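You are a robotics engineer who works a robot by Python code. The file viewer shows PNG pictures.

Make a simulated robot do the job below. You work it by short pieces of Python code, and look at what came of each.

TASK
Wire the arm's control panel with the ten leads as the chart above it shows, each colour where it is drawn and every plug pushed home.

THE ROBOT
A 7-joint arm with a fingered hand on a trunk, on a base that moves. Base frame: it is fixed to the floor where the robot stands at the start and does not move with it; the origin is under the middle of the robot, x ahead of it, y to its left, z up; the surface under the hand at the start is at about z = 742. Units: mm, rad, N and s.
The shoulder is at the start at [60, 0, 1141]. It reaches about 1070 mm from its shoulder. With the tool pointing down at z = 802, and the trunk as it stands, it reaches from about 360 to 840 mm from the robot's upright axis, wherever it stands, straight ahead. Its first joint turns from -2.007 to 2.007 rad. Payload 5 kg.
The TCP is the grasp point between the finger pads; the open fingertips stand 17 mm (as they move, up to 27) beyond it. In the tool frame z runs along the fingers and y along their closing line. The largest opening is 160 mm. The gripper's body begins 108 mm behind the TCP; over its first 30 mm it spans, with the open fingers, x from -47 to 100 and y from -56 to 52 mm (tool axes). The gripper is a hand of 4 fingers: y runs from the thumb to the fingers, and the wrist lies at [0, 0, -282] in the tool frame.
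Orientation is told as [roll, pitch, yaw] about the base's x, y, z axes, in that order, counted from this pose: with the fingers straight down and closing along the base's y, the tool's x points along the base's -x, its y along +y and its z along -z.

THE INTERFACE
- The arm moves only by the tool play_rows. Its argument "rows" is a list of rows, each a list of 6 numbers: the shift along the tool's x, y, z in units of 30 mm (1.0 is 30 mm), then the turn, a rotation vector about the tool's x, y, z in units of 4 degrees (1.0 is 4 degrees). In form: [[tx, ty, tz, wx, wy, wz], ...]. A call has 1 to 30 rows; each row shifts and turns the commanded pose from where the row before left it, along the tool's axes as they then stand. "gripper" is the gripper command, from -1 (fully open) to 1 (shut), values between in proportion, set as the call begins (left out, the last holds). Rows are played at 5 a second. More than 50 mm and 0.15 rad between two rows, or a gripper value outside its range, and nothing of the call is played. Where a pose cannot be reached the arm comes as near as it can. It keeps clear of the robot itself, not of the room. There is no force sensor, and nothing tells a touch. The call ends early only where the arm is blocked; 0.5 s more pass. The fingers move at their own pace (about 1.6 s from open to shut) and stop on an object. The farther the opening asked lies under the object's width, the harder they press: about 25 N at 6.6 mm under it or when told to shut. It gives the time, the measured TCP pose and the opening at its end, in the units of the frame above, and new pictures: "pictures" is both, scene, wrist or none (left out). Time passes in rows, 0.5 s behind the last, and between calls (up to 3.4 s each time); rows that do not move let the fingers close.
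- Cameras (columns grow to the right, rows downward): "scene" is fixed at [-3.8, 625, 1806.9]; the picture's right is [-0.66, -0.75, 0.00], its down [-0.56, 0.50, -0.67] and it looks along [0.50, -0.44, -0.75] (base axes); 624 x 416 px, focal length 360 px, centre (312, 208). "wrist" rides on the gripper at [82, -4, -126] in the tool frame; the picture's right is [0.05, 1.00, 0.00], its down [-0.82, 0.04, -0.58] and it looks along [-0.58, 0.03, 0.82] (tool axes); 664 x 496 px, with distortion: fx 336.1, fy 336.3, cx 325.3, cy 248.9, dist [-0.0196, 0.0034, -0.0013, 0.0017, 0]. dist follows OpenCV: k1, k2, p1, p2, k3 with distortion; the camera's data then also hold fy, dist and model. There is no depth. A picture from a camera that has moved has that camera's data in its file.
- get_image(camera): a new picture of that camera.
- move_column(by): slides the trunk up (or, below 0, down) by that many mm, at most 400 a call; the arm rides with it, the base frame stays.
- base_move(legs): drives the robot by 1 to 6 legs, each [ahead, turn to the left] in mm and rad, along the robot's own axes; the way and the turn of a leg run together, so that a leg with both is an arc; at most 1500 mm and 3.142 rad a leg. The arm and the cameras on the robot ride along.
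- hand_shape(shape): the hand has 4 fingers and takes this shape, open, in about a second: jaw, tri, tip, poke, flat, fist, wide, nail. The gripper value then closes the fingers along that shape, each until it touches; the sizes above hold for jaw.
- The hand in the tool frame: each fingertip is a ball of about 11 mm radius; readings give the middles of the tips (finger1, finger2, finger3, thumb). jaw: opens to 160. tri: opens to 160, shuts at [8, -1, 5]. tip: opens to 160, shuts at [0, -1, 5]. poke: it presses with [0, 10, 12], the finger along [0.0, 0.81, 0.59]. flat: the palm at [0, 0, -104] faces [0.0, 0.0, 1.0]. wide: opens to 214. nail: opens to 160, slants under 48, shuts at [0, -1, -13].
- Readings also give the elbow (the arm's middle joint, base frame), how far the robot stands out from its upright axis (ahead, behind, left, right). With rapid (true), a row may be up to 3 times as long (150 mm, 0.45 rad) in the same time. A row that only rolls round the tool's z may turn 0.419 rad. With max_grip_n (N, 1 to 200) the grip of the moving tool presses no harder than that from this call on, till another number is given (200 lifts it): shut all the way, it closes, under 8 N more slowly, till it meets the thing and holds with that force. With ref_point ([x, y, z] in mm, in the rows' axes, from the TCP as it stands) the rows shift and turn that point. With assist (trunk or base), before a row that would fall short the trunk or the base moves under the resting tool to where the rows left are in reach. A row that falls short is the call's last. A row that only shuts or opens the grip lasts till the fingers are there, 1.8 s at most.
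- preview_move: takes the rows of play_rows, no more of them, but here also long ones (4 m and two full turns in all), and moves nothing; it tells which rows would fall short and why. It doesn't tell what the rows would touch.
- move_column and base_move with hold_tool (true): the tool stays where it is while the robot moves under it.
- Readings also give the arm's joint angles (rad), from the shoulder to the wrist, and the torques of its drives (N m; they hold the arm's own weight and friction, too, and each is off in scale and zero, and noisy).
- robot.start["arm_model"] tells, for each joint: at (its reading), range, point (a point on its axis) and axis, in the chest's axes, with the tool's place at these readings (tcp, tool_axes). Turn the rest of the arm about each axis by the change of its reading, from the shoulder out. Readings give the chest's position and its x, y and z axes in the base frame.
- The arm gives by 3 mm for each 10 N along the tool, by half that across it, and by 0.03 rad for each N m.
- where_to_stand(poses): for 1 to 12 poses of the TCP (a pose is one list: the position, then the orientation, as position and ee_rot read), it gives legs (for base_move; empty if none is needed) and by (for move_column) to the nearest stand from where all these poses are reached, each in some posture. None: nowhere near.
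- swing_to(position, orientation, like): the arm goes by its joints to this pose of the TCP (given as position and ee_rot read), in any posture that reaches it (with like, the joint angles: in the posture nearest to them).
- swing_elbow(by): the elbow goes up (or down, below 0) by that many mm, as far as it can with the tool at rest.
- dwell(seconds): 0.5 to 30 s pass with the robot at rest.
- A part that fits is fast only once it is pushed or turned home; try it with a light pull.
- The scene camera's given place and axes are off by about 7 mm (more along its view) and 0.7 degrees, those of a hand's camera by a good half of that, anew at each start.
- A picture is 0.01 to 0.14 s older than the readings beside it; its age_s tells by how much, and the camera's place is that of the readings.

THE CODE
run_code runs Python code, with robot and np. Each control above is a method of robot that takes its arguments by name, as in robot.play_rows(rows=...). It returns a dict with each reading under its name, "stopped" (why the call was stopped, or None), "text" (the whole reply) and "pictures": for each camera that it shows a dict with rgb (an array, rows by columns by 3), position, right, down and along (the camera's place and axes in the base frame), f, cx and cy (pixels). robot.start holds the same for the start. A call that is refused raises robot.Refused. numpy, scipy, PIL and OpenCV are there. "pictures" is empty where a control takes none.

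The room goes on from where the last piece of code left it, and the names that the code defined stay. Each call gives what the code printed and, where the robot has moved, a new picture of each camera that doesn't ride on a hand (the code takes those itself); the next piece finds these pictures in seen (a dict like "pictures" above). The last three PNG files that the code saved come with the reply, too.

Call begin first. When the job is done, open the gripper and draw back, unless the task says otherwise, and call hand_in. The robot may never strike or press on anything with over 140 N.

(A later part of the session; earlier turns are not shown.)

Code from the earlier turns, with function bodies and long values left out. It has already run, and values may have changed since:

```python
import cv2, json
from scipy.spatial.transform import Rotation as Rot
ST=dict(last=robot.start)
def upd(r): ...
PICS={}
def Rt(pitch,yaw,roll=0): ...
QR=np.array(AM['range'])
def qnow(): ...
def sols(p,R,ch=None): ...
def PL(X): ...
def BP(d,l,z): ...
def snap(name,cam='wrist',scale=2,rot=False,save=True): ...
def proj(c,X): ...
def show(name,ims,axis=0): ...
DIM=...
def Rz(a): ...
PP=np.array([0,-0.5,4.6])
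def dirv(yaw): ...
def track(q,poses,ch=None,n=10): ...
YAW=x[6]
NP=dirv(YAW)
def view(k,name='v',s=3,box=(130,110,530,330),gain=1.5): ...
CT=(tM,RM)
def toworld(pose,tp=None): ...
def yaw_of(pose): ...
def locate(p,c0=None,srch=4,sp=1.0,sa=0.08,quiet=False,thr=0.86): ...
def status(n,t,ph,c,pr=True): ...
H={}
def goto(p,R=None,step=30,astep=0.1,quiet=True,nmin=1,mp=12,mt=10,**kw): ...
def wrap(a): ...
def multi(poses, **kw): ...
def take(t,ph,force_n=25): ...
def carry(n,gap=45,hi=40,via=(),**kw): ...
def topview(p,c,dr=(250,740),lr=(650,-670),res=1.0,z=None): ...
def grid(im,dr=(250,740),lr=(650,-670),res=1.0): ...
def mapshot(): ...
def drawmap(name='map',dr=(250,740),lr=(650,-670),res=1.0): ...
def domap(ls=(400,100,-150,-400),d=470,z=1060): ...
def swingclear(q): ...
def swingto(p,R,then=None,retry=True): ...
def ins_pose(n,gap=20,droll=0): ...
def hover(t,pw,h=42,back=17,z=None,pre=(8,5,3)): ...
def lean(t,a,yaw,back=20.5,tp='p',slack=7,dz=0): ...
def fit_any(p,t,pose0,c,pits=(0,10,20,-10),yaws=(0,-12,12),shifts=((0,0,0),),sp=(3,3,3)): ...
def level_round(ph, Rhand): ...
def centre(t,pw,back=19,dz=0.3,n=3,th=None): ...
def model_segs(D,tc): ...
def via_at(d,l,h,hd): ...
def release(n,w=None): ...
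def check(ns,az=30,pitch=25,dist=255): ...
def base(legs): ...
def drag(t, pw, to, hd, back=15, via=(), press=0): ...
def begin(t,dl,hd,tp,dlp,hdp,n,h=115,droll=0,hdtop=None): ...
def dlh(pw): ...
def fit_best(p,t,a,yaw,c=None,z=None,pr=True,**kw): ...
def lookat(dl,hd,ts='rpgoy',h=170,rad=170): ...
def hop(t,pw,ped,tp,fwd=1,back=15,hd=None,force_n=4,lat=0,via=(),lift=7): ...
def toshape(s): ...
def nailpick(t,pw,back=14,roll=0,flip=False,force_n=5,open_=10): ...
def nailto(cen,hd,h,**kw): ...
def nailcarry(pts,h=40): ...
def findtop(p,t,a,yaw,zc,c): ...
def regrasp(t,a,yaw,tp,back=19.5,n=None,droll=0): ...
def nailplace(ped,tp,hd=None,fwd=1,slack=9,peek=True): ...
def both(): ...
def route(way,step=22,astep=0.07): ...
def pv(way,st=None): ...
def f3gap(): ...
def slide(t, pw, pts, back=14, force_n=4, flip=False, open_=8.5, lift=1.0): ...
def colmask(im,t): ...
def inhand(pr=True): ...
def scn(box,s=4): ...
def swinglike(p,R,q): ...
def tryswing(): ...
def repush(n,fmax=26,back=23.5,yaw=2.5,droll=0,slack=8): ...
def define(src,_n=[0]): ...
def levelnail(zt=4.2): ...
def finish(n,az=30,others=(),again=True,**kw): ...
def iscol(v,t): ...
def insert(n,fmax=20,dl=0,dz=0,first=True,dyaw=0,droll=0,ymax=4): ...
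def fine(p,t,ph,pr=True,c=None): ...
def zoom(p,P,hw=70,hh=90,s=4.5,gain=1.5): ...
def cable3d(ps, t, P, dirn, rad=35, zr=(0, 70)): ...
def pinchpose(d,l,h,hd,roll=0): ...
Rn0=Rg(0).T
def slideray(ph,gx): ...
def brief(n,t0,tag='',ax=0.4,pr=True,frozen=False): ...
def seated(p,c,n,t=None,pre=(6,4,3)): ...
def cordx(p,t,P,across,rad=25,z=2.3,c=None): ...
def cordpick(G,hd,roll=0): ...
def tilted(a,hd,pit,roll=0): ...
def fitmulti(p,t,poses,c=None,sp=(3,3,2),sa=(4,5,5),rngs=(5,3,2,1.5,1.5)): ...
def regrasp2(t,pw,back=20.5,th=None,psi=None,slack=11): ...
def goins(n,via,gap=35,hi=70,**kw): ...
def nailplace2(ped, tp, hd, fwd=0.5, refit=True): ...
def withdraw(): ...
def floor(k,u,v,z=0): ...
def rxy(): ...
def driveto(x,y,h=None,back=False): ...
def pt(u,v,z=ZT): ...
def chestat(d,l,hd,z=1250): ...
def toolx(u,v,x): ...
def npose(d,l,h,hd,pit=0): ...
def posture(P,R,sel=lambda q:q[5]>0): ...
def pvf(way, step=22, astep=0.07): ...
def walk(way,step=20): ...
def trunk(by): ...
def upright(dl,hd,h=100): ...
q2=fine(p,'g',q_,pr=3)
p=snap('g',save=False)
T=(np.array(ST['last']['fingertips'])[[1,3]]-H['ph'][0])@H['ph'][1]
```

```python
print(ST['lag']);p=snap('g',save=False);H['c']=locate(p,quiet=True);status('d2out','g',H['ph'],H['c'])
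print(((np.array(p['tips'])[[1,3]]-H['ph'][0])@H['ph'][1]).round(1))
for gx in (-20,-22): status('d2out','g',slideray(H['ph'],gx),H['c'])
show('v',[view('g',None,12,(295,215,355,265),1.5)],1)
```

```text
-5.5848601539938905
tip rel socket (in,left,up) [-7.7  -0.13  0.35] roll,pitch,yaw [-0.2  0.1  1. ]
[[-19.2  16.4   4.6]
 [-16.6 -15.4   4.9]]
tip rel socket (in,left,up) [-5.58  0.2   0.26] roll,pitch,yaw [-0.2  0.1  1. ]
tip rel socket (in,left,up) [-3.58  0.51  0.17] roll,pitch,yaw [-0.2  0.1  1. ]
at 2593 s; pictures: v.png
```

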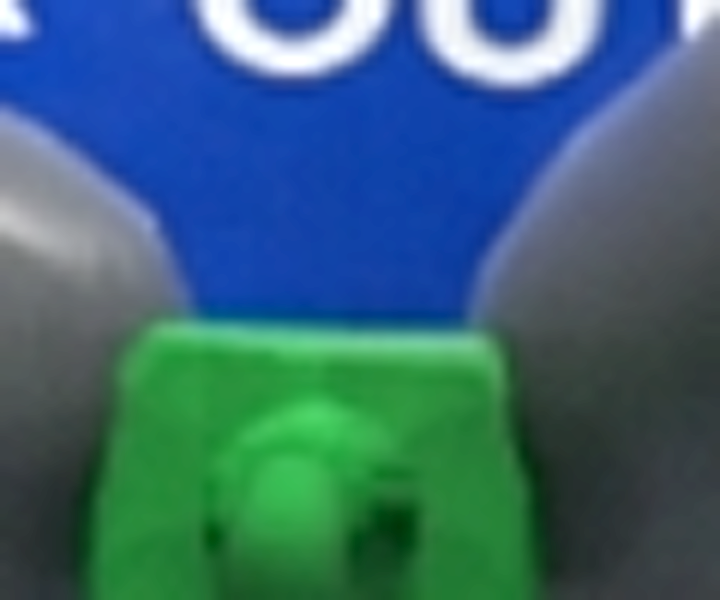

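```python
ims=[snap('g',save=False)['rgb'].astype(float) for _ in range(6)]
A=np.mean(ims,0)
sub=A[222:268,298:352][::-1,::-1]
big=cv2.resize(sub,None,fx=16,fy=16,interpolation=cv2.INTER_CUBIC)
big=np.ascontiguousarray((255*np.clip(big/255*1.5,0,1)**0.9).astype(np.uint8))
def mp_(uv): return np.array([(352-uv[0]-0.5)*16,(268-uv[1]-0.5)*16])
phs=slideray(H['ph'],-21.3);D=DIM['g'];b2=big.copy()
for x,col in((0,(255,255,0)),(-D['L'],(255,0,0))):
    for y,z in[(5.8,6.4),(-5.8,6.4),(8,4.2),(-8,4.2),(8,-4.2),(-8,-4.2),(5.8,-6.4),(-5.8,-6.4)]:
        u=mp_(proj(CT,phs[0]+phs[1]@[x,y,z]));cv2.circle(b2,tuple(int(v) for v in u),3,col,-1)
show('v',[big,b2],1)
```

```text
at 2593 s; pictures: v.png
```

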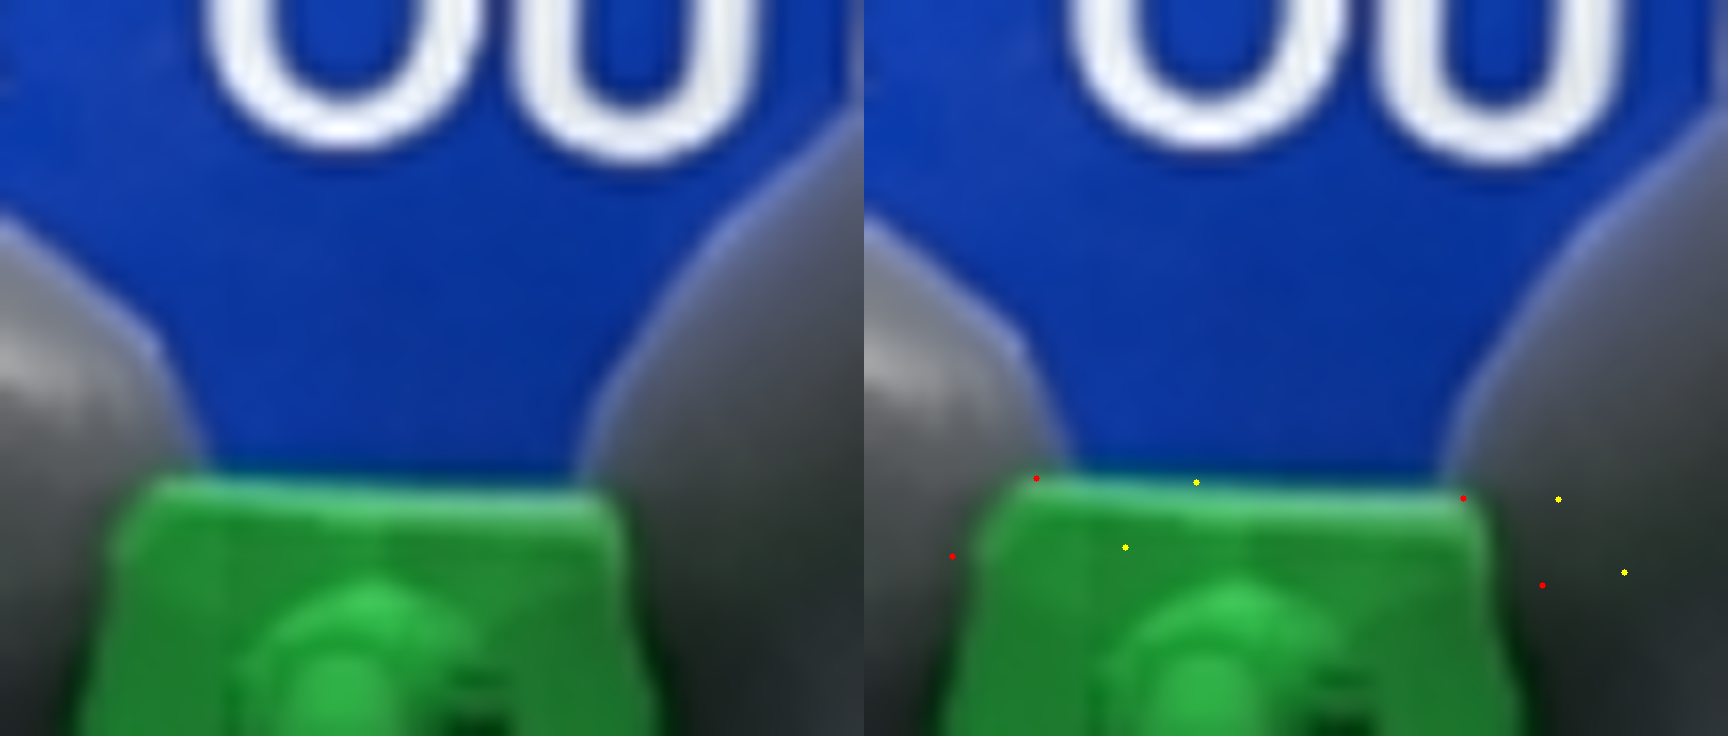

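```python
goto(ST['cmd'][0]-10*NP,mp=-25)
def tweak(ph,pitch=0,yaw=0,t=None):
    L=DIM[t or H['t']]['L'];r=ph[0]-L*ph[1][:,0];R=ph[1]@Rot.from_euler('zy',[yaw,-pitch],degrees=True).as_matrix();return r+L*R[:,0],R
ph_base=phs
H['ph']=tweak(phs,-3.3);H['blind']=True
r_=insert('d2out',dyaw=1.0,ymax=3);H['blind']=False;print(r_,ST['lag'])
snap('g',save=False);both()
```

```text
s tip [-9.9  0.   0.4] py [-0.1  0.9] F 0 lag -1.7 gx -21.6 f3 32 n 47
4 tip [ 0.1  0.4 -0.3] py [-0.1  0.9] F 1 lag -1.7 gx -21.6 f3 22 n 42
5 tip [0.3 0.3 0. ] py [-0.2  0.9] F -5 lag -3.5 gx -21.6 f3 22 n 41
6 tip [ 0.6 -0.3 -0.2] py [-0.2  0.9] F -8 lag -5.1 gx -21.6 f3 21 n 43
7 tip [ 0.9 -0.7 -0.5] py [-0.3  1. ] F -12 lag -7.0 gx -21.6 f3 21 n 44
JAM at the mouth
False -5.353629195338931
at 2599 s; pictures: scene, v.png
```

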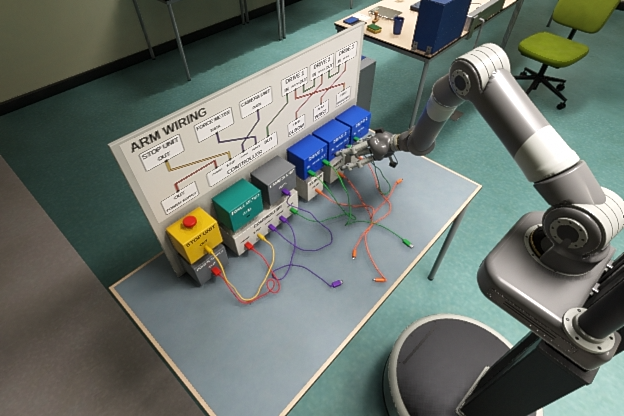

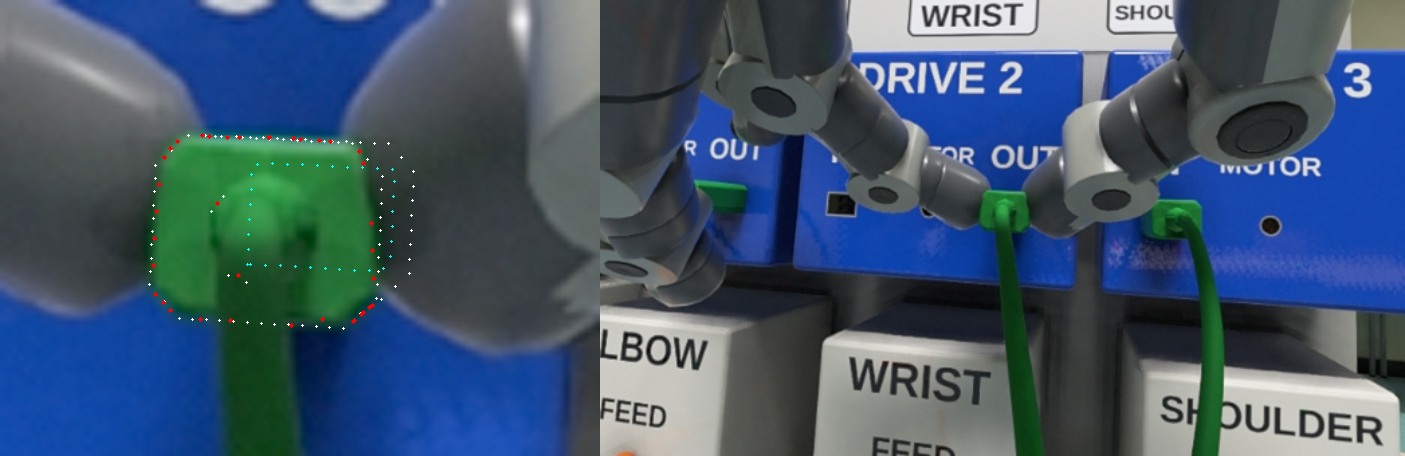

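```python
goto(ST['cmd'][0]-10*NP,mp=-25)
H['ph']=tweak(phs,-2.0,4.2);H['blind']=True
r_=insert('d2out',dyaw=1.0,ymax=3);H['blind']=False;print(r_,ST['lag'])
snap('g',save=False);both()
```

```text
s tip [-8.2 -0.3 -0. ] py [-0.   1.2] F 0 lag -0.2 gx -21.5 f3 23 n 43
3 tip [-0.6 -0.1  0. ] py [-0.1  1.1] F -1 lag -0.6 gx -21.5 f3 15 n 42
4 tip [ 1.1  0.  -0. ] py [-0.   1.1] F -2 lag -0.9 gx -21.7 f3 13 n 42
5 tip [2.6 0.2 0.4] py [-0.   1.1] F -1 lag -1.7 gx -21.2 f3 12 n 40
6 tip [ 3.7 -0.   0.7] py [-0.   1.1] F -5 lag -2.7 gx -21.7 f3 11 n 39
7 tip [6.3 0.1 0.9] py [-0.1  1.1] F -6 lag -2.3 gx -21.7 f3 8 n 38
8 tip [ 7.6 -0.2  0.8] py [-0.1  1.1] F -7 lag -3.2 gx -21.7 f3 7 n 37
9 tip [ 8.4 -0.3  0.8] py [-0.2  1.1] F -9 lag -4.6 gx -21.7 f3 6 n 36
10 tip [ 9.2 -0.6  0.8] py [-0.2  1.1] F -11 lag -6.0 gx -21.7 f3 5 n 36
11 tip [12.7 -0.4  0.5] py [-0.2  1.2] F -12 lag -4.7 gx -21.7 f3 2 n 36
12 tip [13.  -0.6  0.3] py [-0.2  1.2] F -16 lag -6.6 gx -21.7 f3 2 n 35
13 tip [13.4 -0.6  0.1] py [-0.3  1.2] F -17 lag -8.4 gx -21.7 f3 1 n 36
14 tip [13.9 -0.7 -0.1] py [-0.4  1.2] F -22 lag -10.0 gx -21.6 f3 1 n 35
13.942259806089044 -9.793826605879335
at 2609 s; pictures: scene, v.png
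```

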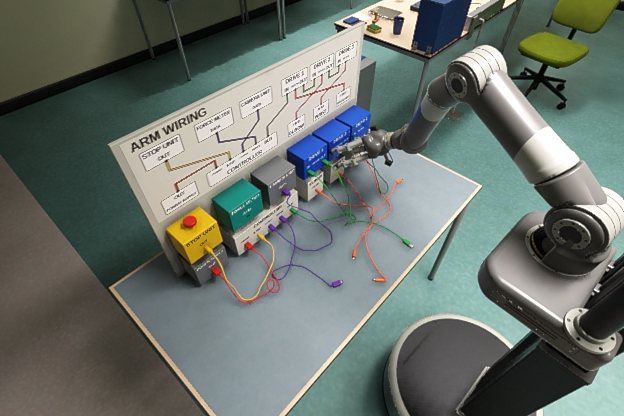

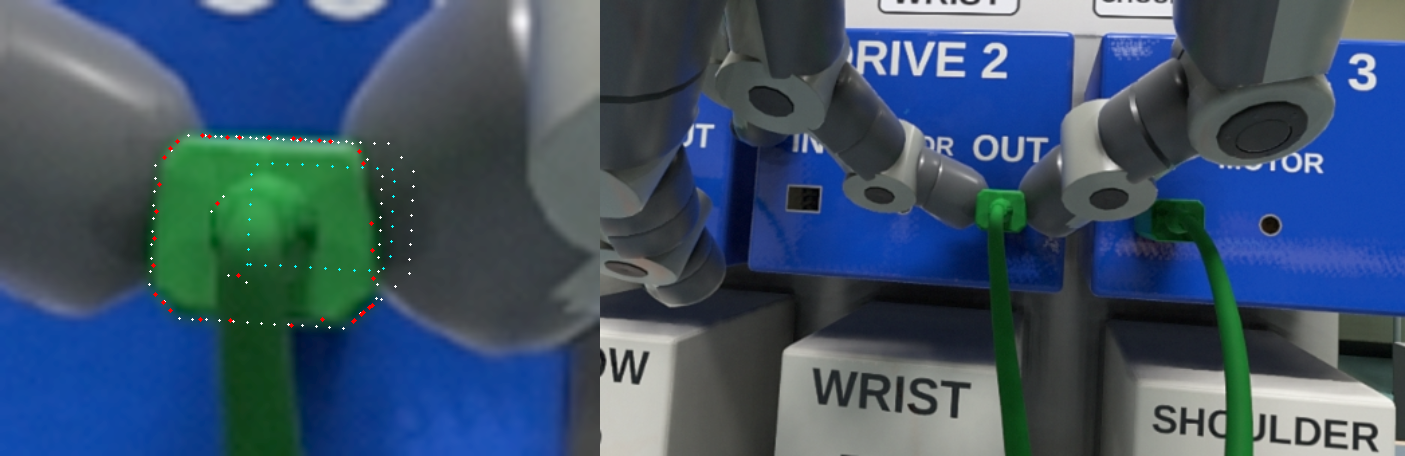

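```python
release('d2out');repush('d2out');check(['d2out','d3in'],az=-25)
```

```text
d2out op 11.7 push (N,mm) [(4, 0.2), (8, 0.5), (12, 0.7), (16, 1.0), (18, 1.2), (23, 1.6), (27, 2.1)] f3 3
swung [ 0.19  0.69  0.06  1.63 -0.45  0.47 -1.21] cost 3.7
d2out seated d [-0.6 -0.3 -0.  -0.6 -1.   0.3] sd 0.3 46 34
d3in seated d [-1.4 -0.2  0.1 -0.4 -2.2  1.1] sd 0.3 40 30
at 2637 s; pictures: scene, rp.png, v.png
```

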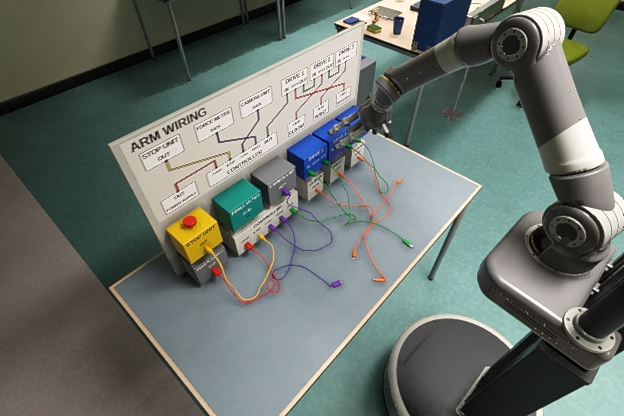

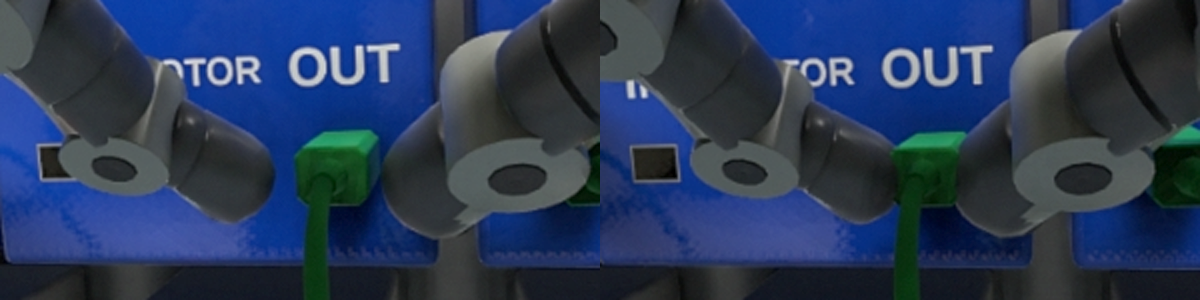

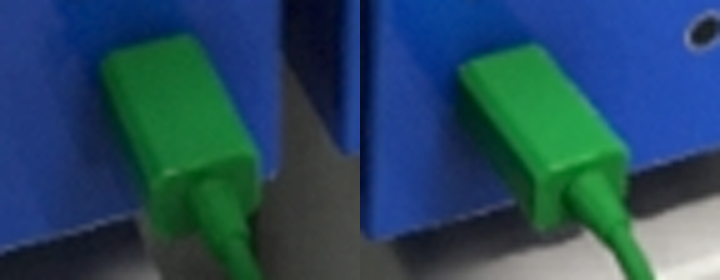

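```python
goto(ST['cmd'][0]+BP(-120,0,40))
domap(ls=(100,-150,-400))
```

```text
swung [ 0.48  0.65  0.06  1.49 -0.52  1.5  -2.12] cost 1.7
at 2653 s; pictures: scene, map.png
```

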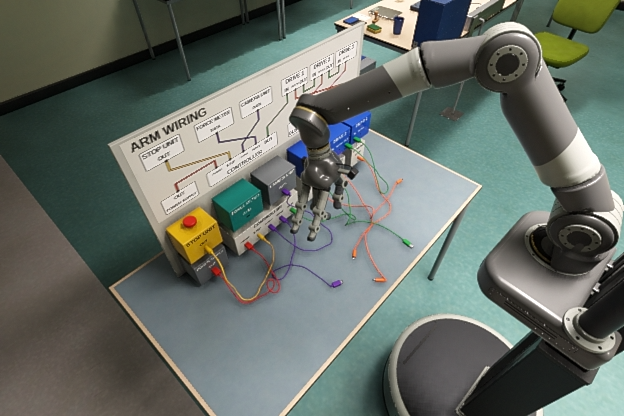

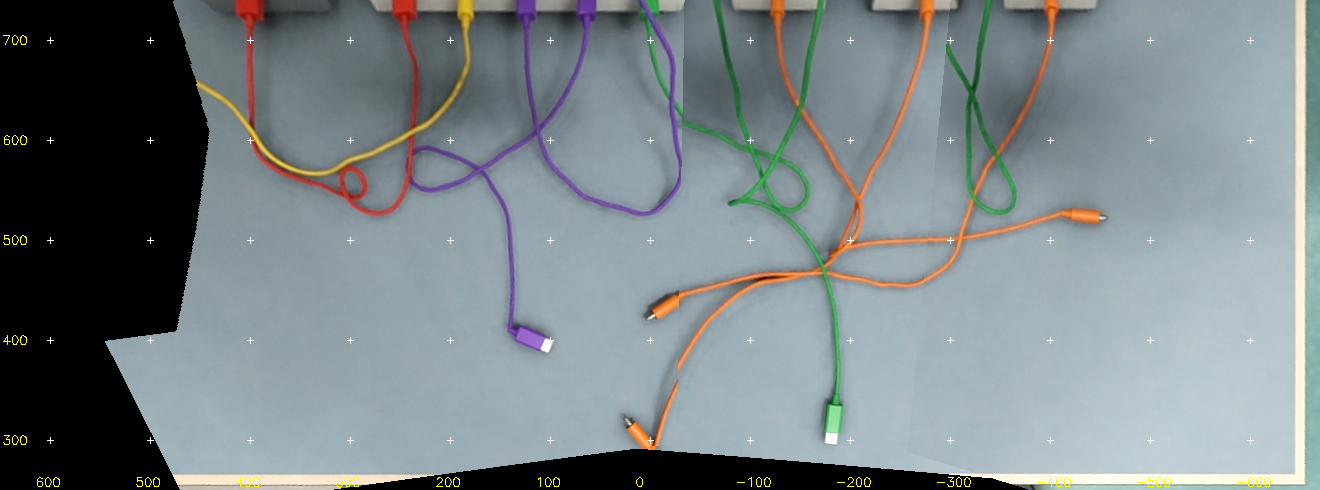

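```python
o=lookat((400,115),-108,'p');PED=o['p'][0];print(PL(PED[0]),wrap(yaw_of(PED)-YAW),qnow())
```

```text
plug p [396.6 108.1   6.4] hd -114.4 n 31 23
[396.58 108.13 747.49] -114.42860596919293 [-0.5   0.62 -0.01  2.06  0.35  0.41  0.21]
at 2660 s; pictures: scene, s.png
```

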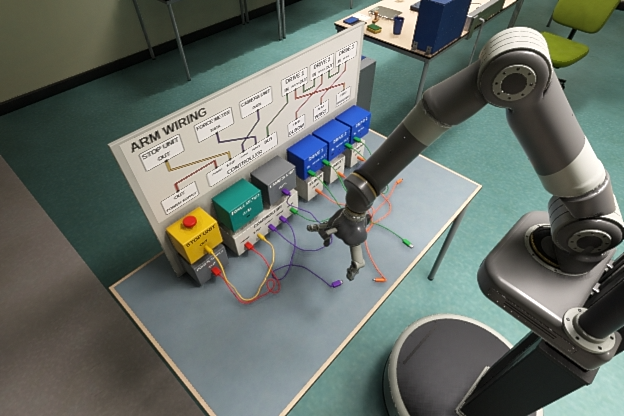

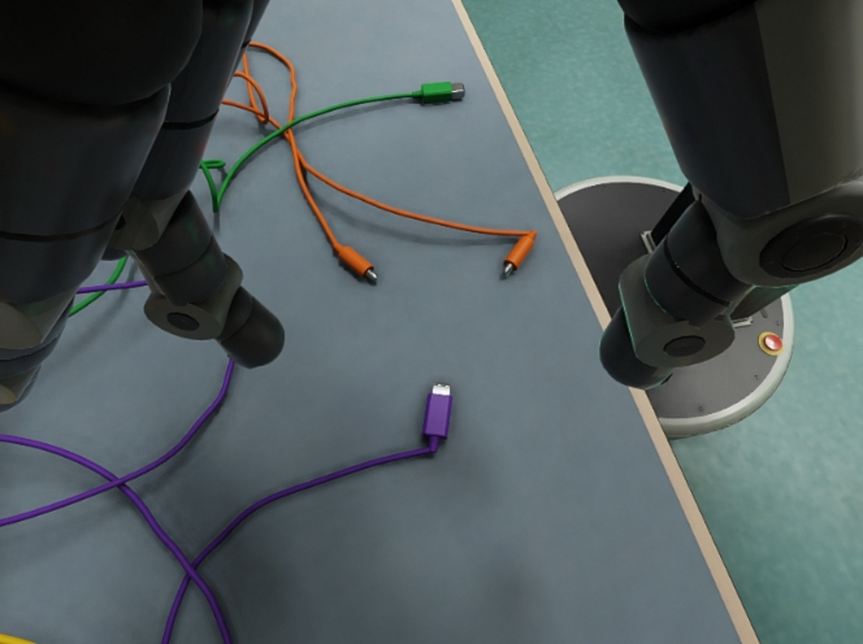

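```python
upright((400,115),-114,80)
PED=slide('p',PED,[((385,115),-150),((374,122),-180),((372,125),-205)]);print(PL(PED[0]),wrap(yaw_of(PED)-YAW),qnow())
```

```text
plug p [397.6 108.9   8. ] hd -113.1 n 53 39
slide opening 11.5
plug p [372.1 123.1   8.3] hd 166.6 n 51 38
[372.11 123.08 749.38] 166.63037823490902 [-1.04  1.   -0.53  1.93  0.89  0.6   1.54]
at 2676 s; pictures: scene, v.png
```

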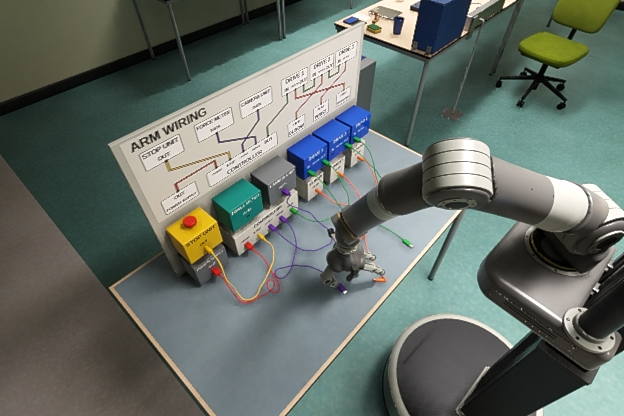

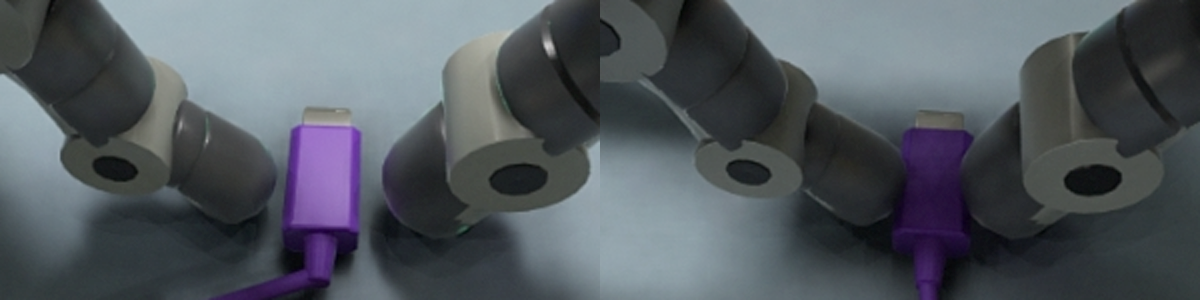

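```python
o=lookat((320,-183),175,'g');pw=o['g'][0];print(PL(pw[0]),wrap(yaw_of(pw)-YAW),qnow())
upright((325,-183),wrap(yaw_of(pw)-YAW),80)
nailpick('g',pw,force_n=7);inhand();show('v',ST['ims']+[cv2.resize(ST['ov'],(395,300))],1);print(qnow())
```

```text
swung [0.14 0.43 0.04 2.5  0.7  0.   0.78] cost 2.3
plug g [ 309.  -179.6    7.1] hd 172.7 n 34 27
[ 309.04 -179.62  748.18] 172.67007034948426 [0.14 0.43 0.04 2.5  0.7  0.   0.78]
swung [ 0.02  0.31 -0.08  2.36 -0.08  0.55  1.34]
plug g [ 311.5 -179.     7.5] hd 173.0 n 55 45
nail h [13.9 10.6 13.1] F 10 opening 11.5
in hand rpy [  1.7   1.  175.3] tips [[-15.0, 16.9, 2.8], [-16.3, -18.3, 5.8]] op 11.5
[ 0.09  0.88 -0.    2.25  0.15  0.02  1.38]
at 2696 s; pictures: scene, s.png, v.png
```

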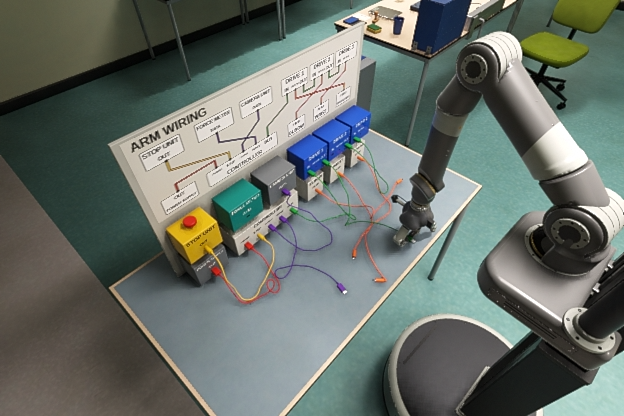

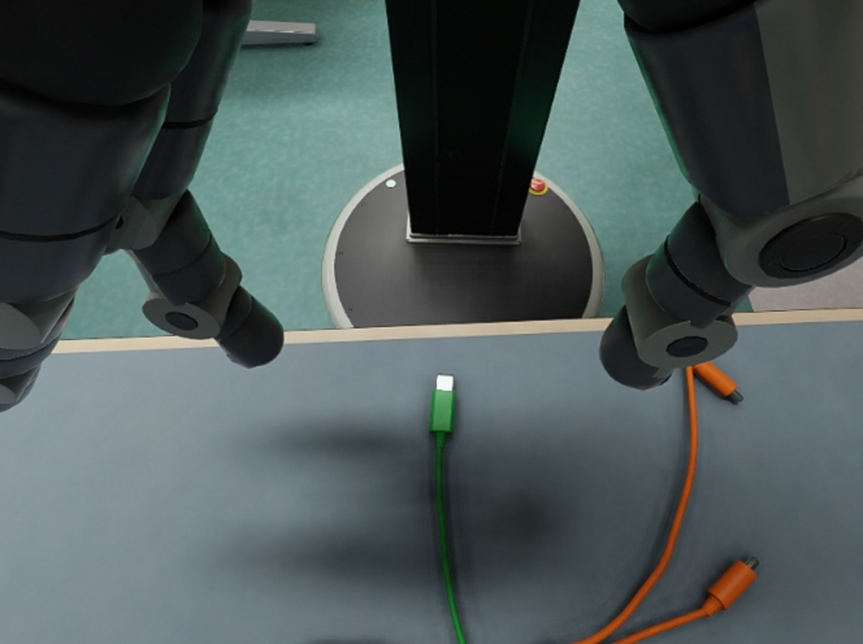

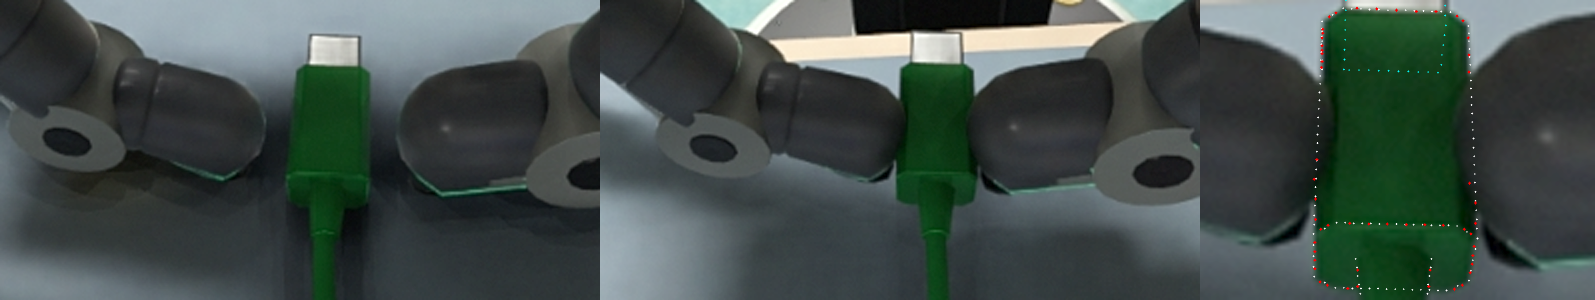

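```python
way=[nailto(BP(d,l,0),hd,h) for d,l,hd,h in[(345,-175,173,50),(365,-100,165,55),(385,0,152,55),(415,85,147,48)]]
print(pvf(way));tr=track(qnow(),way);print(tr[:2],np.round(tr[2],2))
walk(way,step=16);inhand();both()
```

```text
every row is in reach
(np.float64(0.3318167177071101), np.float64(0.045050002425335016)) [[ 0.09  0.88 -0.    2.25  0.15  0.02  1.38]
 [ 0.05  0.85 -0.02  2.2   0.15  0.1   1.39]
 [-0.18  0.85 -0.06  2.16  0.29  0.16  1.57]
 [-0.48  0.88 -0.15  2.06  0.44  0.27  1.84]
 [-0.7   0.97 -0.24  1.87  0.46  0.43  2.02]]
0 [ 0.05  0.85 -0.02  2.2   0.16  0.1   1.39] [ 276. -163. 1451.]
1 [-0.17  0.85 -0.05  2.16  0.24  0.15  1.62] [ 275.  -94. 1458.]
2 [-0.46  0.88 -0.13  2.05  0.37  0.27  1.91] [ 260.   -4. 1443.]
3 [-0.68  0.96 -0.22  1.87  0.41  0.42  2.08] [ 247.   69. 1415.]
in hand rpy [  2.2   5.2 146.8] tips [[-15.1, 17.0, 3.5], [-16.1, -18.2, 6.9]] op 11.5
at 2702 s; pictures: scene, v.png
```

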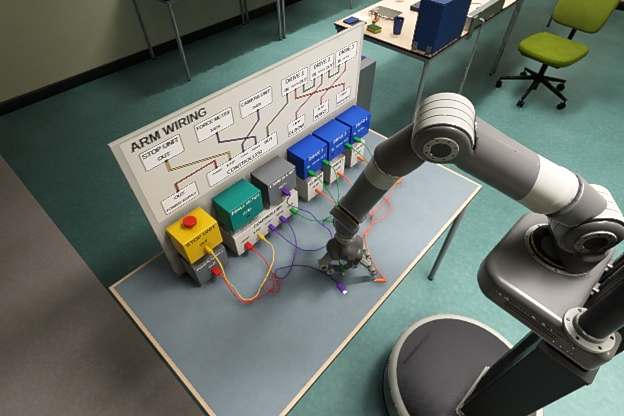

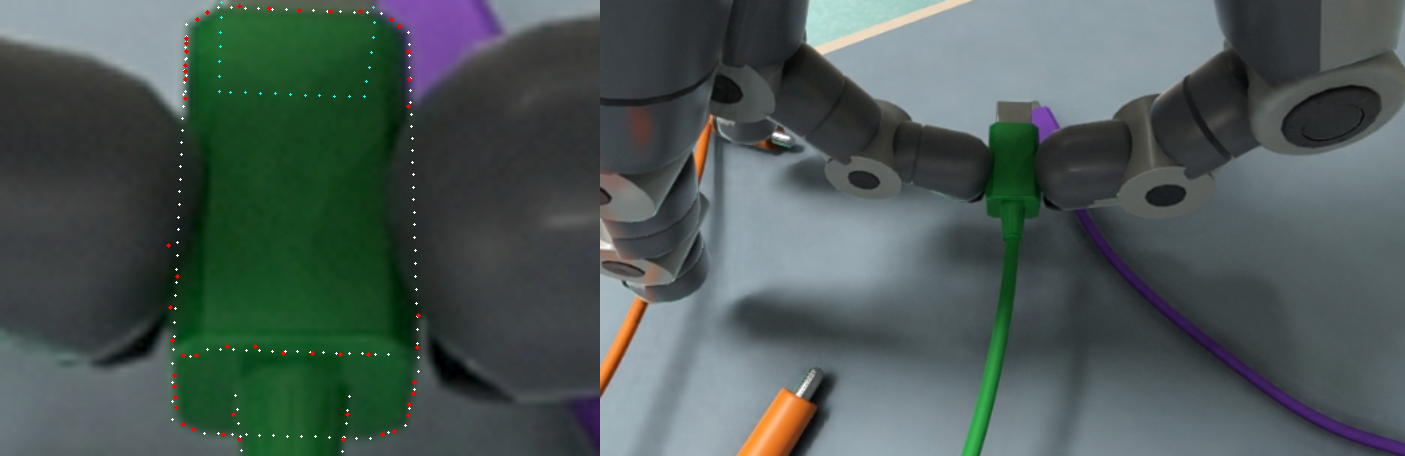

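```python
a,yA=nailplace2(PED,'p',146)
withdraw();snap('g',save=False);show('v',[view('g',None,2,(130,110,530,330),1.3)],1)
```

```text
plug p [370.1 124.2   7.1] hd 167.4 n 52 39
at 2713 s; pictures: scene, pl.png, v.png
```

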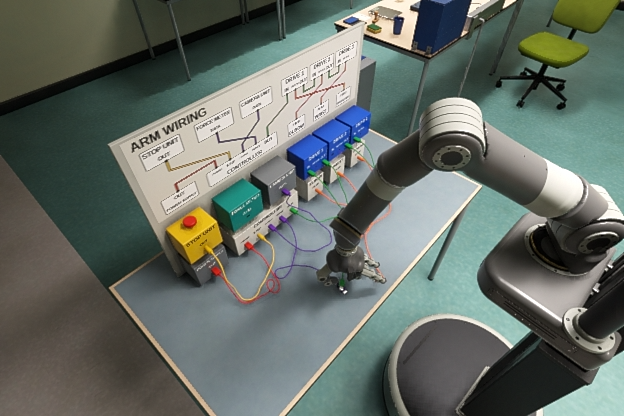

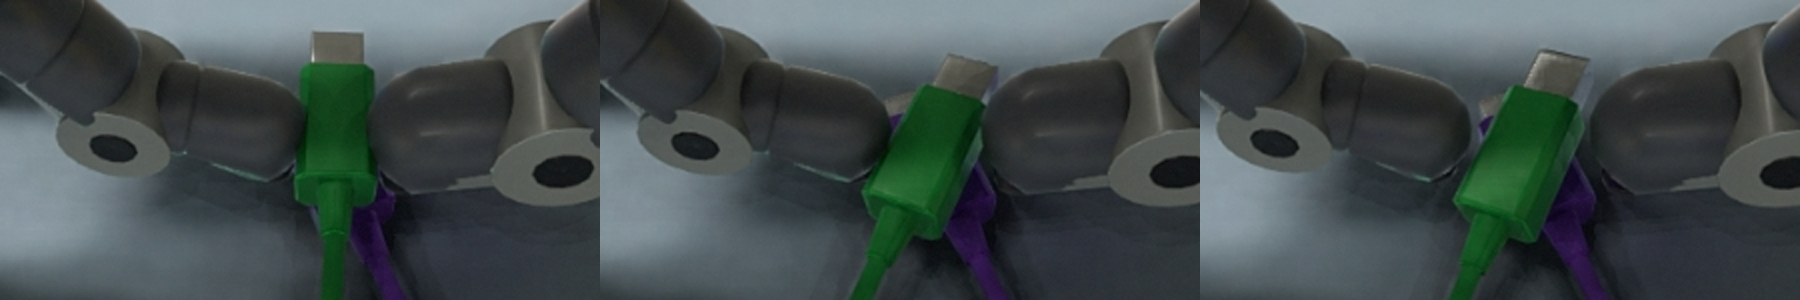

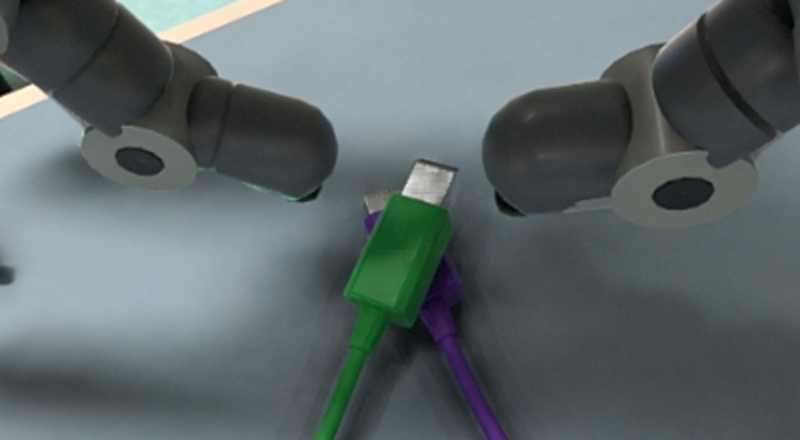

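```python
cen=a-dirv(yA)*13.6;y2=yA-21;a2=cen+dirv(y2)*13.6
pw,ph=regrasp('g',a2,y2,'p',back=20.5);print(PL(pw[0]),wrap(yaw_of(pw)-YAW),qnow())
```

```text
top [380.4 125.9  23.1] hd 123.0 pitch 5.3 50 41
tips [[-20.1, 24.9, 5.2], [-18.6, -24.6, -5.7]] 58 43
[379.42 126.9  763.76] 123.99827029372705 [-0.18  1.29  0.03  1.42  0.33  1.3   1.73]
at 2724 s; pictures: scene, v.png
```

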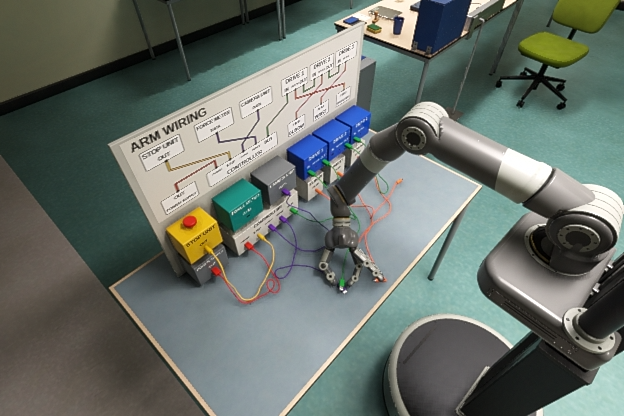

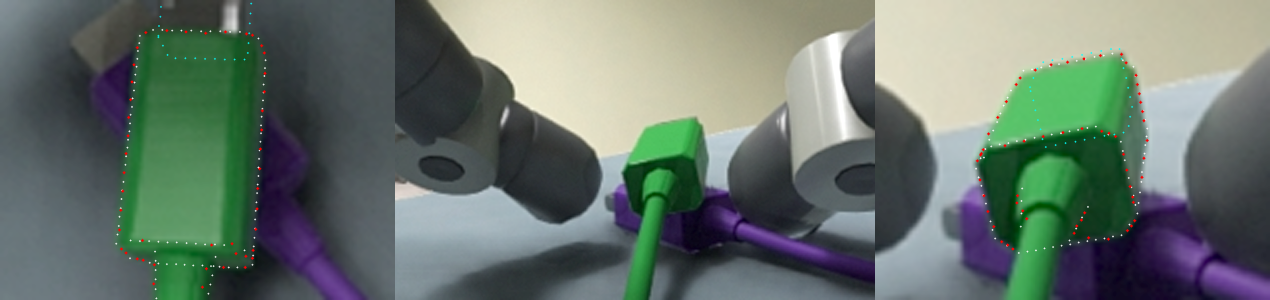

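```python
take('g',ph)
q_=fit_any(PICS['g'],'g',(PP+Rn0@[20,0.5,-0.4],Rn0),CT,pits=(0,-8,8),yaws=(0,-5,5));H['ph']=fine(PICS['g'],'g',q_,pr=2);both()
w=toworld(H['ph'],ST['cmd']);print(PL(w[0]),(Rot.from_matrix(Rz(YAW).T@w[1]).as_euler('xyz',degrees=True)*[1,-1,1]).round(1))
```

```text
opening 12.1
hand d [-0.5 -5.9 -0.1  9.1  5.9  5.6] sd [0.6 0.1 0.2 0.8 0.2 0.4] n 43 29 mad 0.29 tips [[-18.1, 15.3, 0.2], [-19.5, -19.0, -2.0], [4.3, 98.4, 29.8]]
any [ -15.6   -6.7 -724.3] rpy [ 172.1   42.2 -175.6] 51 40 tips [[-19.5, 15.9, -0.0], [-18.7, -18.5, -1.7]]
fine 26.9 51 40 (-2.5, 0) dyaw -0.0 tip shift [-0. -0.  0.] tips [[-19.4, 15.9, -0.0], [-18.6, -18.5, -1.7]]
fine 26.9 51 40 (2.5, 0) dyaw 0.0 tip shift [-0.  0.  0.] tips [[-19.4, 15.9, -0.0], [-18.6, -18.5, -1.7]]
[384.25 130.13 797.3 ] [  0.5   4.6 125.4]
at 2728 s; pictures: scene, v.png
```

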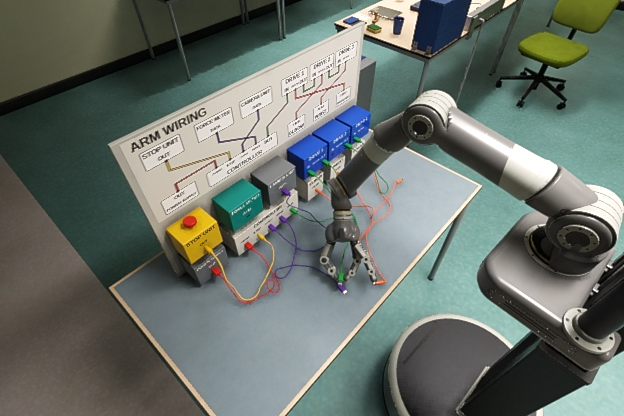

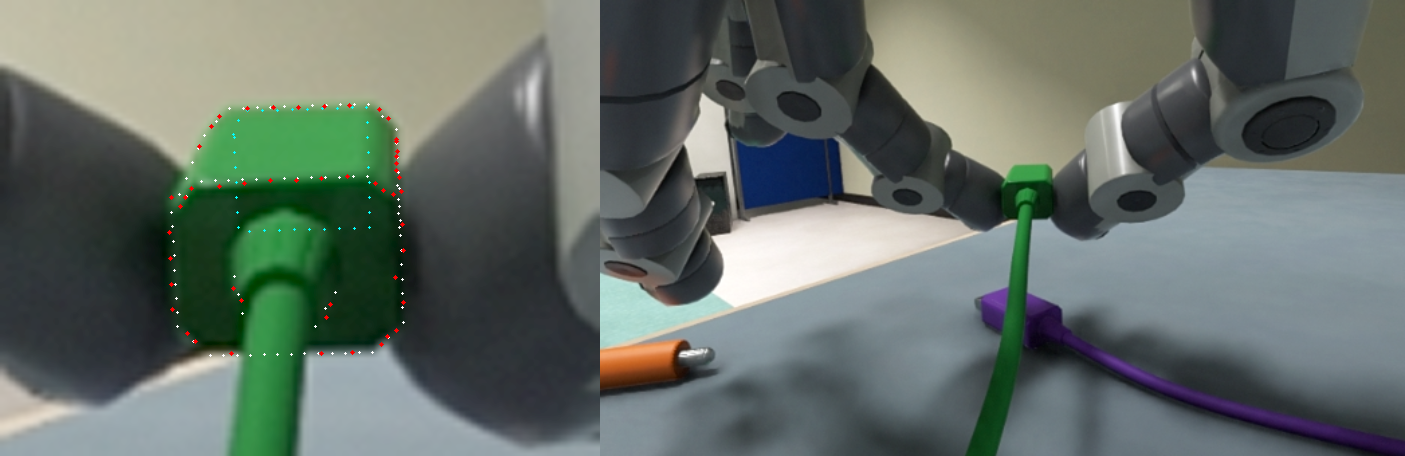

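```python
walk([via_at(400,90,105,115),via_at(430,0,140,85),via_at(470,-110,165,45),via_at(520,-200,180,10)])
goins('d2in',[via_at(575,-225,185,-1)])
T=(np.array(ST['last']['fingertips'])[[1,3]]-H['ph'][0])@H['ph'][1];print(T.round(1))
```

```text
0 [-0.13  1.01 -0.    1.7   0.43  1.2   1.8 ] [ 311. -102. 1395.]
1 [ 0.08  0.86 -0.04  1.95  0.77  1.05  1.82] [ 274. -175. 1450.]
2 [ 0.23  0.73 -0.1   2.21  1.37  0.91  1.78] [ 233. -210. 1491.]
3 [ 0.14  0.67 -0.17  2.29  2.05  0.8   1.79] [ 225. -186. 1508.]
q [ 0.11  0.84 -0.07  1.86  2.19  0.46  2.13]
hand d [-0.9 -0.   0.6  0.4 -0.2 -0.4] sd [0.5 0.  0.1 0.7 0.2 0.2] n 49 37 mad 0.25 tips [[-18.7, 16.0, -0.7], [-17.7, -18.4, -2.2], [-2.3, 100.6, 27.0]]
nloc 46 tip rel socket (in,left,up) [-35.01  -0.69   0.31] roll,pitch,yaw [ 0.3  0.1 -0.5]
fine 28.4 53 42 (-5, 2) dyaw 0.0 tip shift [ 0.2  0.  -0. ] tips [[-18.9, 15.9, -0.6], [-17.9, -18.5, -2.1]]
fine 27.4 53 41 (5, 0) dyaw 0.1 tip shift [-0.  0. -0.] tips [[-18.6, 15.9, -0.7], [-17.7, -18.5, -2.2]]
tip rel socket (in,left,up) [-34.81  -0.65   0.27] roll,pitch,yaw [ 0.3  0.2 -0.4]
f3 38.59718700396593
[[-18.9  15.9  -0.6]
 [-17.9 -18.5  -2.1]]
at 2741 s; pictures: scene, v.png
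```

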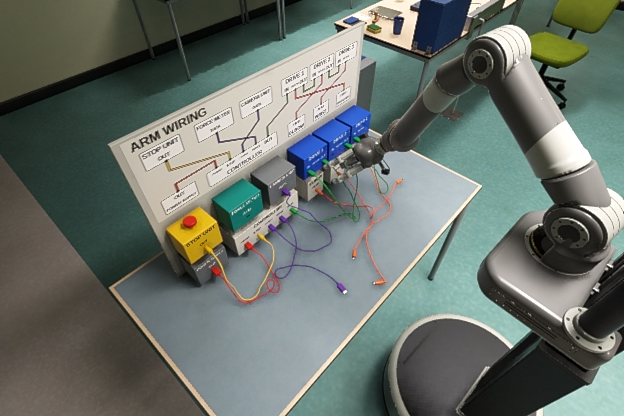

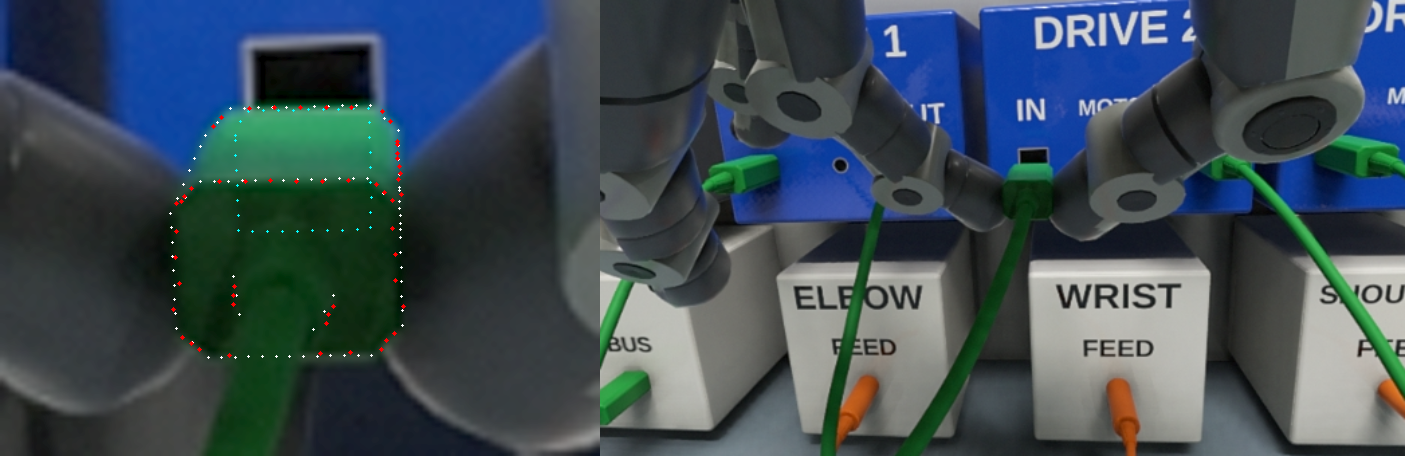

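```python
H['ph']=slideray(H['ph'],-19.5)
finish('d2in',az=25,dyaw=1.5,ymax=4,others=['d1out'])
```

```text
s tip [-8.6 -0.8  0.7] py [0.3 1.4] F 0 lag 0.8 gx -19.5 f3 17 n 42
5 tip [-0.6  0.4  0.1] py [0.1 1.5] F 2 lag 0.8 gx -19.5 f3 9 n 38
6 tip [1.  0.2 0.5] py [0.7 1.4] F 2 lag 0.4 gx -19.5 f3 7 n 37
7 tip [2.  0.3 1.3] py [2.1 1.5] F 2 lag -0.4 gx -19.2 f3 6 n 35
8 tip [3.6 0.2 0.8] py [1.7 1.3] F -1 lag -0.8 gx -19.0 f3 4 n 34
9 tip [ 6.2 -0.3  0. ] py [-0.7  1.7] F -2 lag -0.3 gx -18.7 f3 4 n 33
10 tip [6.6 0.2 0.2] py [0.8 3.1] F -3 lag -1.9 gx -18.5 f3 4 n 33
11 tip [7.5 0.4 0. ] py [0.9 3.8] F -5 lag -3.1 gx -18.3 f3 5 n 32
12 tip [7.8 0.4 0.1] py [1.2 4.8] F -8 lag -4.4 gx -17.7 f3 6 n 33
13 tip [8.2 0.2 0.1] py [1.7 4.5] F -11 lag -5.8 gx -17.6 f3 5 n 33
14 tip [10.8  0.4  0.4] py [1.  4.1] F -10 lag -4.6 gx -16.9 f3 1 n 33
15 tip [11.1  0.5  0.3] py [0.9 4. ] F -15 lag -6.6 gx -17.0 f3 1 n 33
16 tip [11.5  0.4  0.2] py [1.1 3.5] F -18 lag -8.5 gx -17.0 f3 1 n 32
17 tip [12.4  0.1  0. ] py [1.1 2.6] F -20 lag -10.1 gx -17.4 f3 0 n 31
d2in op 12.0 push (N,mm) [(5, 0.2), (6, 0.5), (11, 0.7), (14, 1.2), (17, 1.6), (23, 2.0), (27, 2.3)] f3 4
swung [ 0.74  0.87  0.81  1.62  2.73 -0.64  1.43] cost 5.6
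d2in seated d [-0.1  0.2 -0.   0.2  0.3  0.3] sd 0.3 40 28
d1out seated d [-0.8 -0.1 -0.1  0.1 -1.7 -0.9] sd 0.3 40 32
at 2776 s; pictures: scene, rp.png, v.png
```

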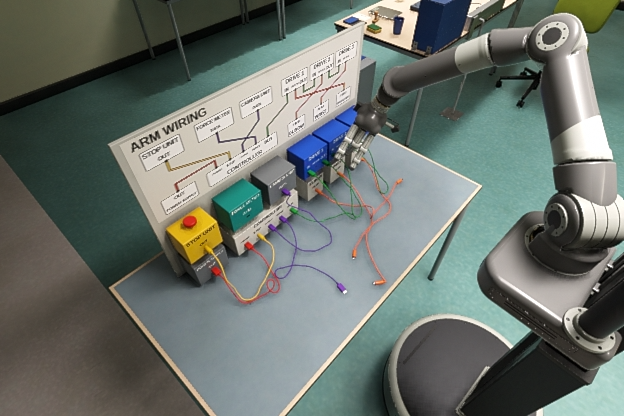

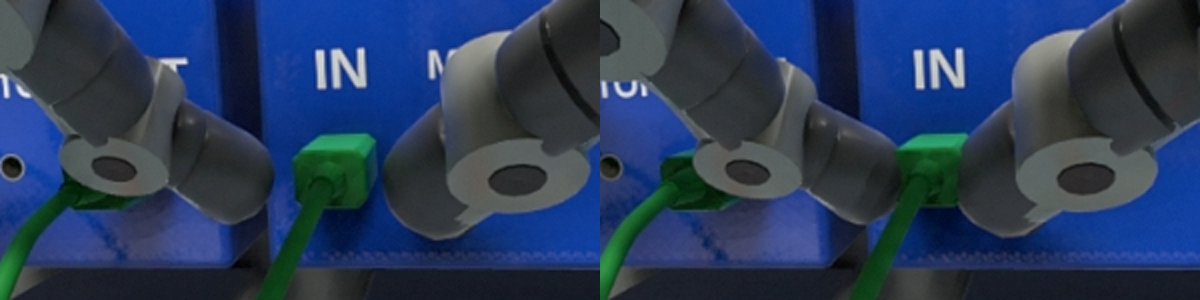

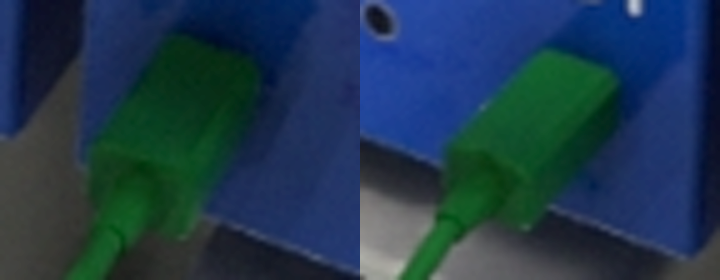

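```python
goto(ST['cmd'][0]+BP(-130,0,50))
domap(ls=(100,-150,-400))
```

```text
Traceback (most recent call last):
  File "code77", line 32, in domap
    (swingto if i==0 else reach)(P,R);mapshot()
    ~~~~~~~~~~~~~~~~~~~~~~~~~~~~^^^^^
  File "code78", line 23, in swingto
    goto(ST['cmd'][0]+BP(min(0,520-ST['cmd'][0]@NP),0,120));return swingto(p,R,then,retry=retry-1 if retry is not True else 1)
                                                                   ~~~~~~~^^^^^^^^^^^^^^^^^^^^^^^^^^^^^^^^^^^^^^^^^^^^^^^^^^^^
  File "code78", line 23, in swingto
    goto(ST['cmd'][0]+BP(min(0,520-ST['cmd'][0]@NP),0,120));return swingto(p,R,then,retry=retry-1 if retry is not True else 1)
                                                                   ~~~~~~~^^^^^^^^^^^^^^^^^^^^^^^^^^^^^^^^^^^^^^^^^^^^^^^^^^^^
  File "code78", line 22, in swingto
    if not retry: raise Exception('no safe swing')
                  ^^^^^^^^^^^^^^^^^^^^^^^^^^^^^^^^
Exception: no safe swing
at 2783 s; pictures: scene
```

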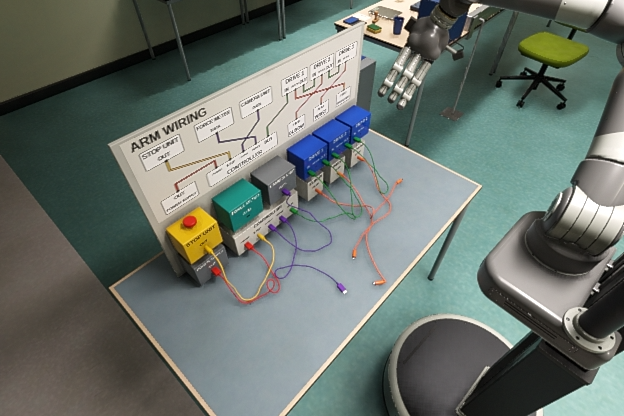

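```python
print(qnow(),PL(ST['cmd'][0])); print(QR)
R=Rt(-15,YAW-20);P=BP(430,-400,1060)
for q in sols(P,R): print(q.round(2),swingclear(q))
```

```text
[ 1.36  0.87  1.83  1.71  2.74 -1.47  1.97] [ 514.22 -226.05 1295.66]
    return not(C[:,0].min()<min(100,C[0,0]-3,C[-1,0]-3) or C[:,1].min()<min(60,C[0,1]-8,C[-1,1]-8))

[[-1.95  1.95]
 [-0.31  2.71]
 [-2.57  2.57]
 [ 0.03  2.57]
 [-2.86  2.86]
 [-2.86  2.86]
 [-3.    3.  ]]
[ 0.48  0.65  0.05  1.49 -0.51  1.49 -2.13] False
[ 0.31  0.66 -0.19  1.49 -2.64 -1.49  1.77] False
at 2783 s; pictures: none, as the robot has not moved
```

```python
upd(robot.swing_elbow(by=300));print(qnow())
goto(BP(440,-226,1200));print(qnow())
upd(robot.swing_elbow(by=200));print(qnow())
for P_ in (BP(400,-226,1150),BP(430,-400,1060)):
  for q in sols(P_,R): print(q.round(2),swingclear(q))
```

```text
[ 1.4   0.74  1.74  1.71  2.85 -1.36  1.83]
[ 1.6   0.92  1.85  2.09  2.58 -1.2   1.94]
[ 1.7   0.62  1.75  2.09  2.86 -0.97  1.59]
[ 0.2   0.33  0.03  1.76 -0.45  1.57 -1.94] False
[-0.77  1.24 -1.77  1.76  0.11  2.4   2.99] False
[ 0.1   0.33 -0.1   1.76 -2.62 -1.57  2.1 ] True
[ 0.48  0.65  0.05  1.49 -0.51  1.49 -2.13] False
[ 0.31  0.66 -0.19  1.49 -2.64 -1.49  1.77] False
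at 2790 s; pictures: scene
```

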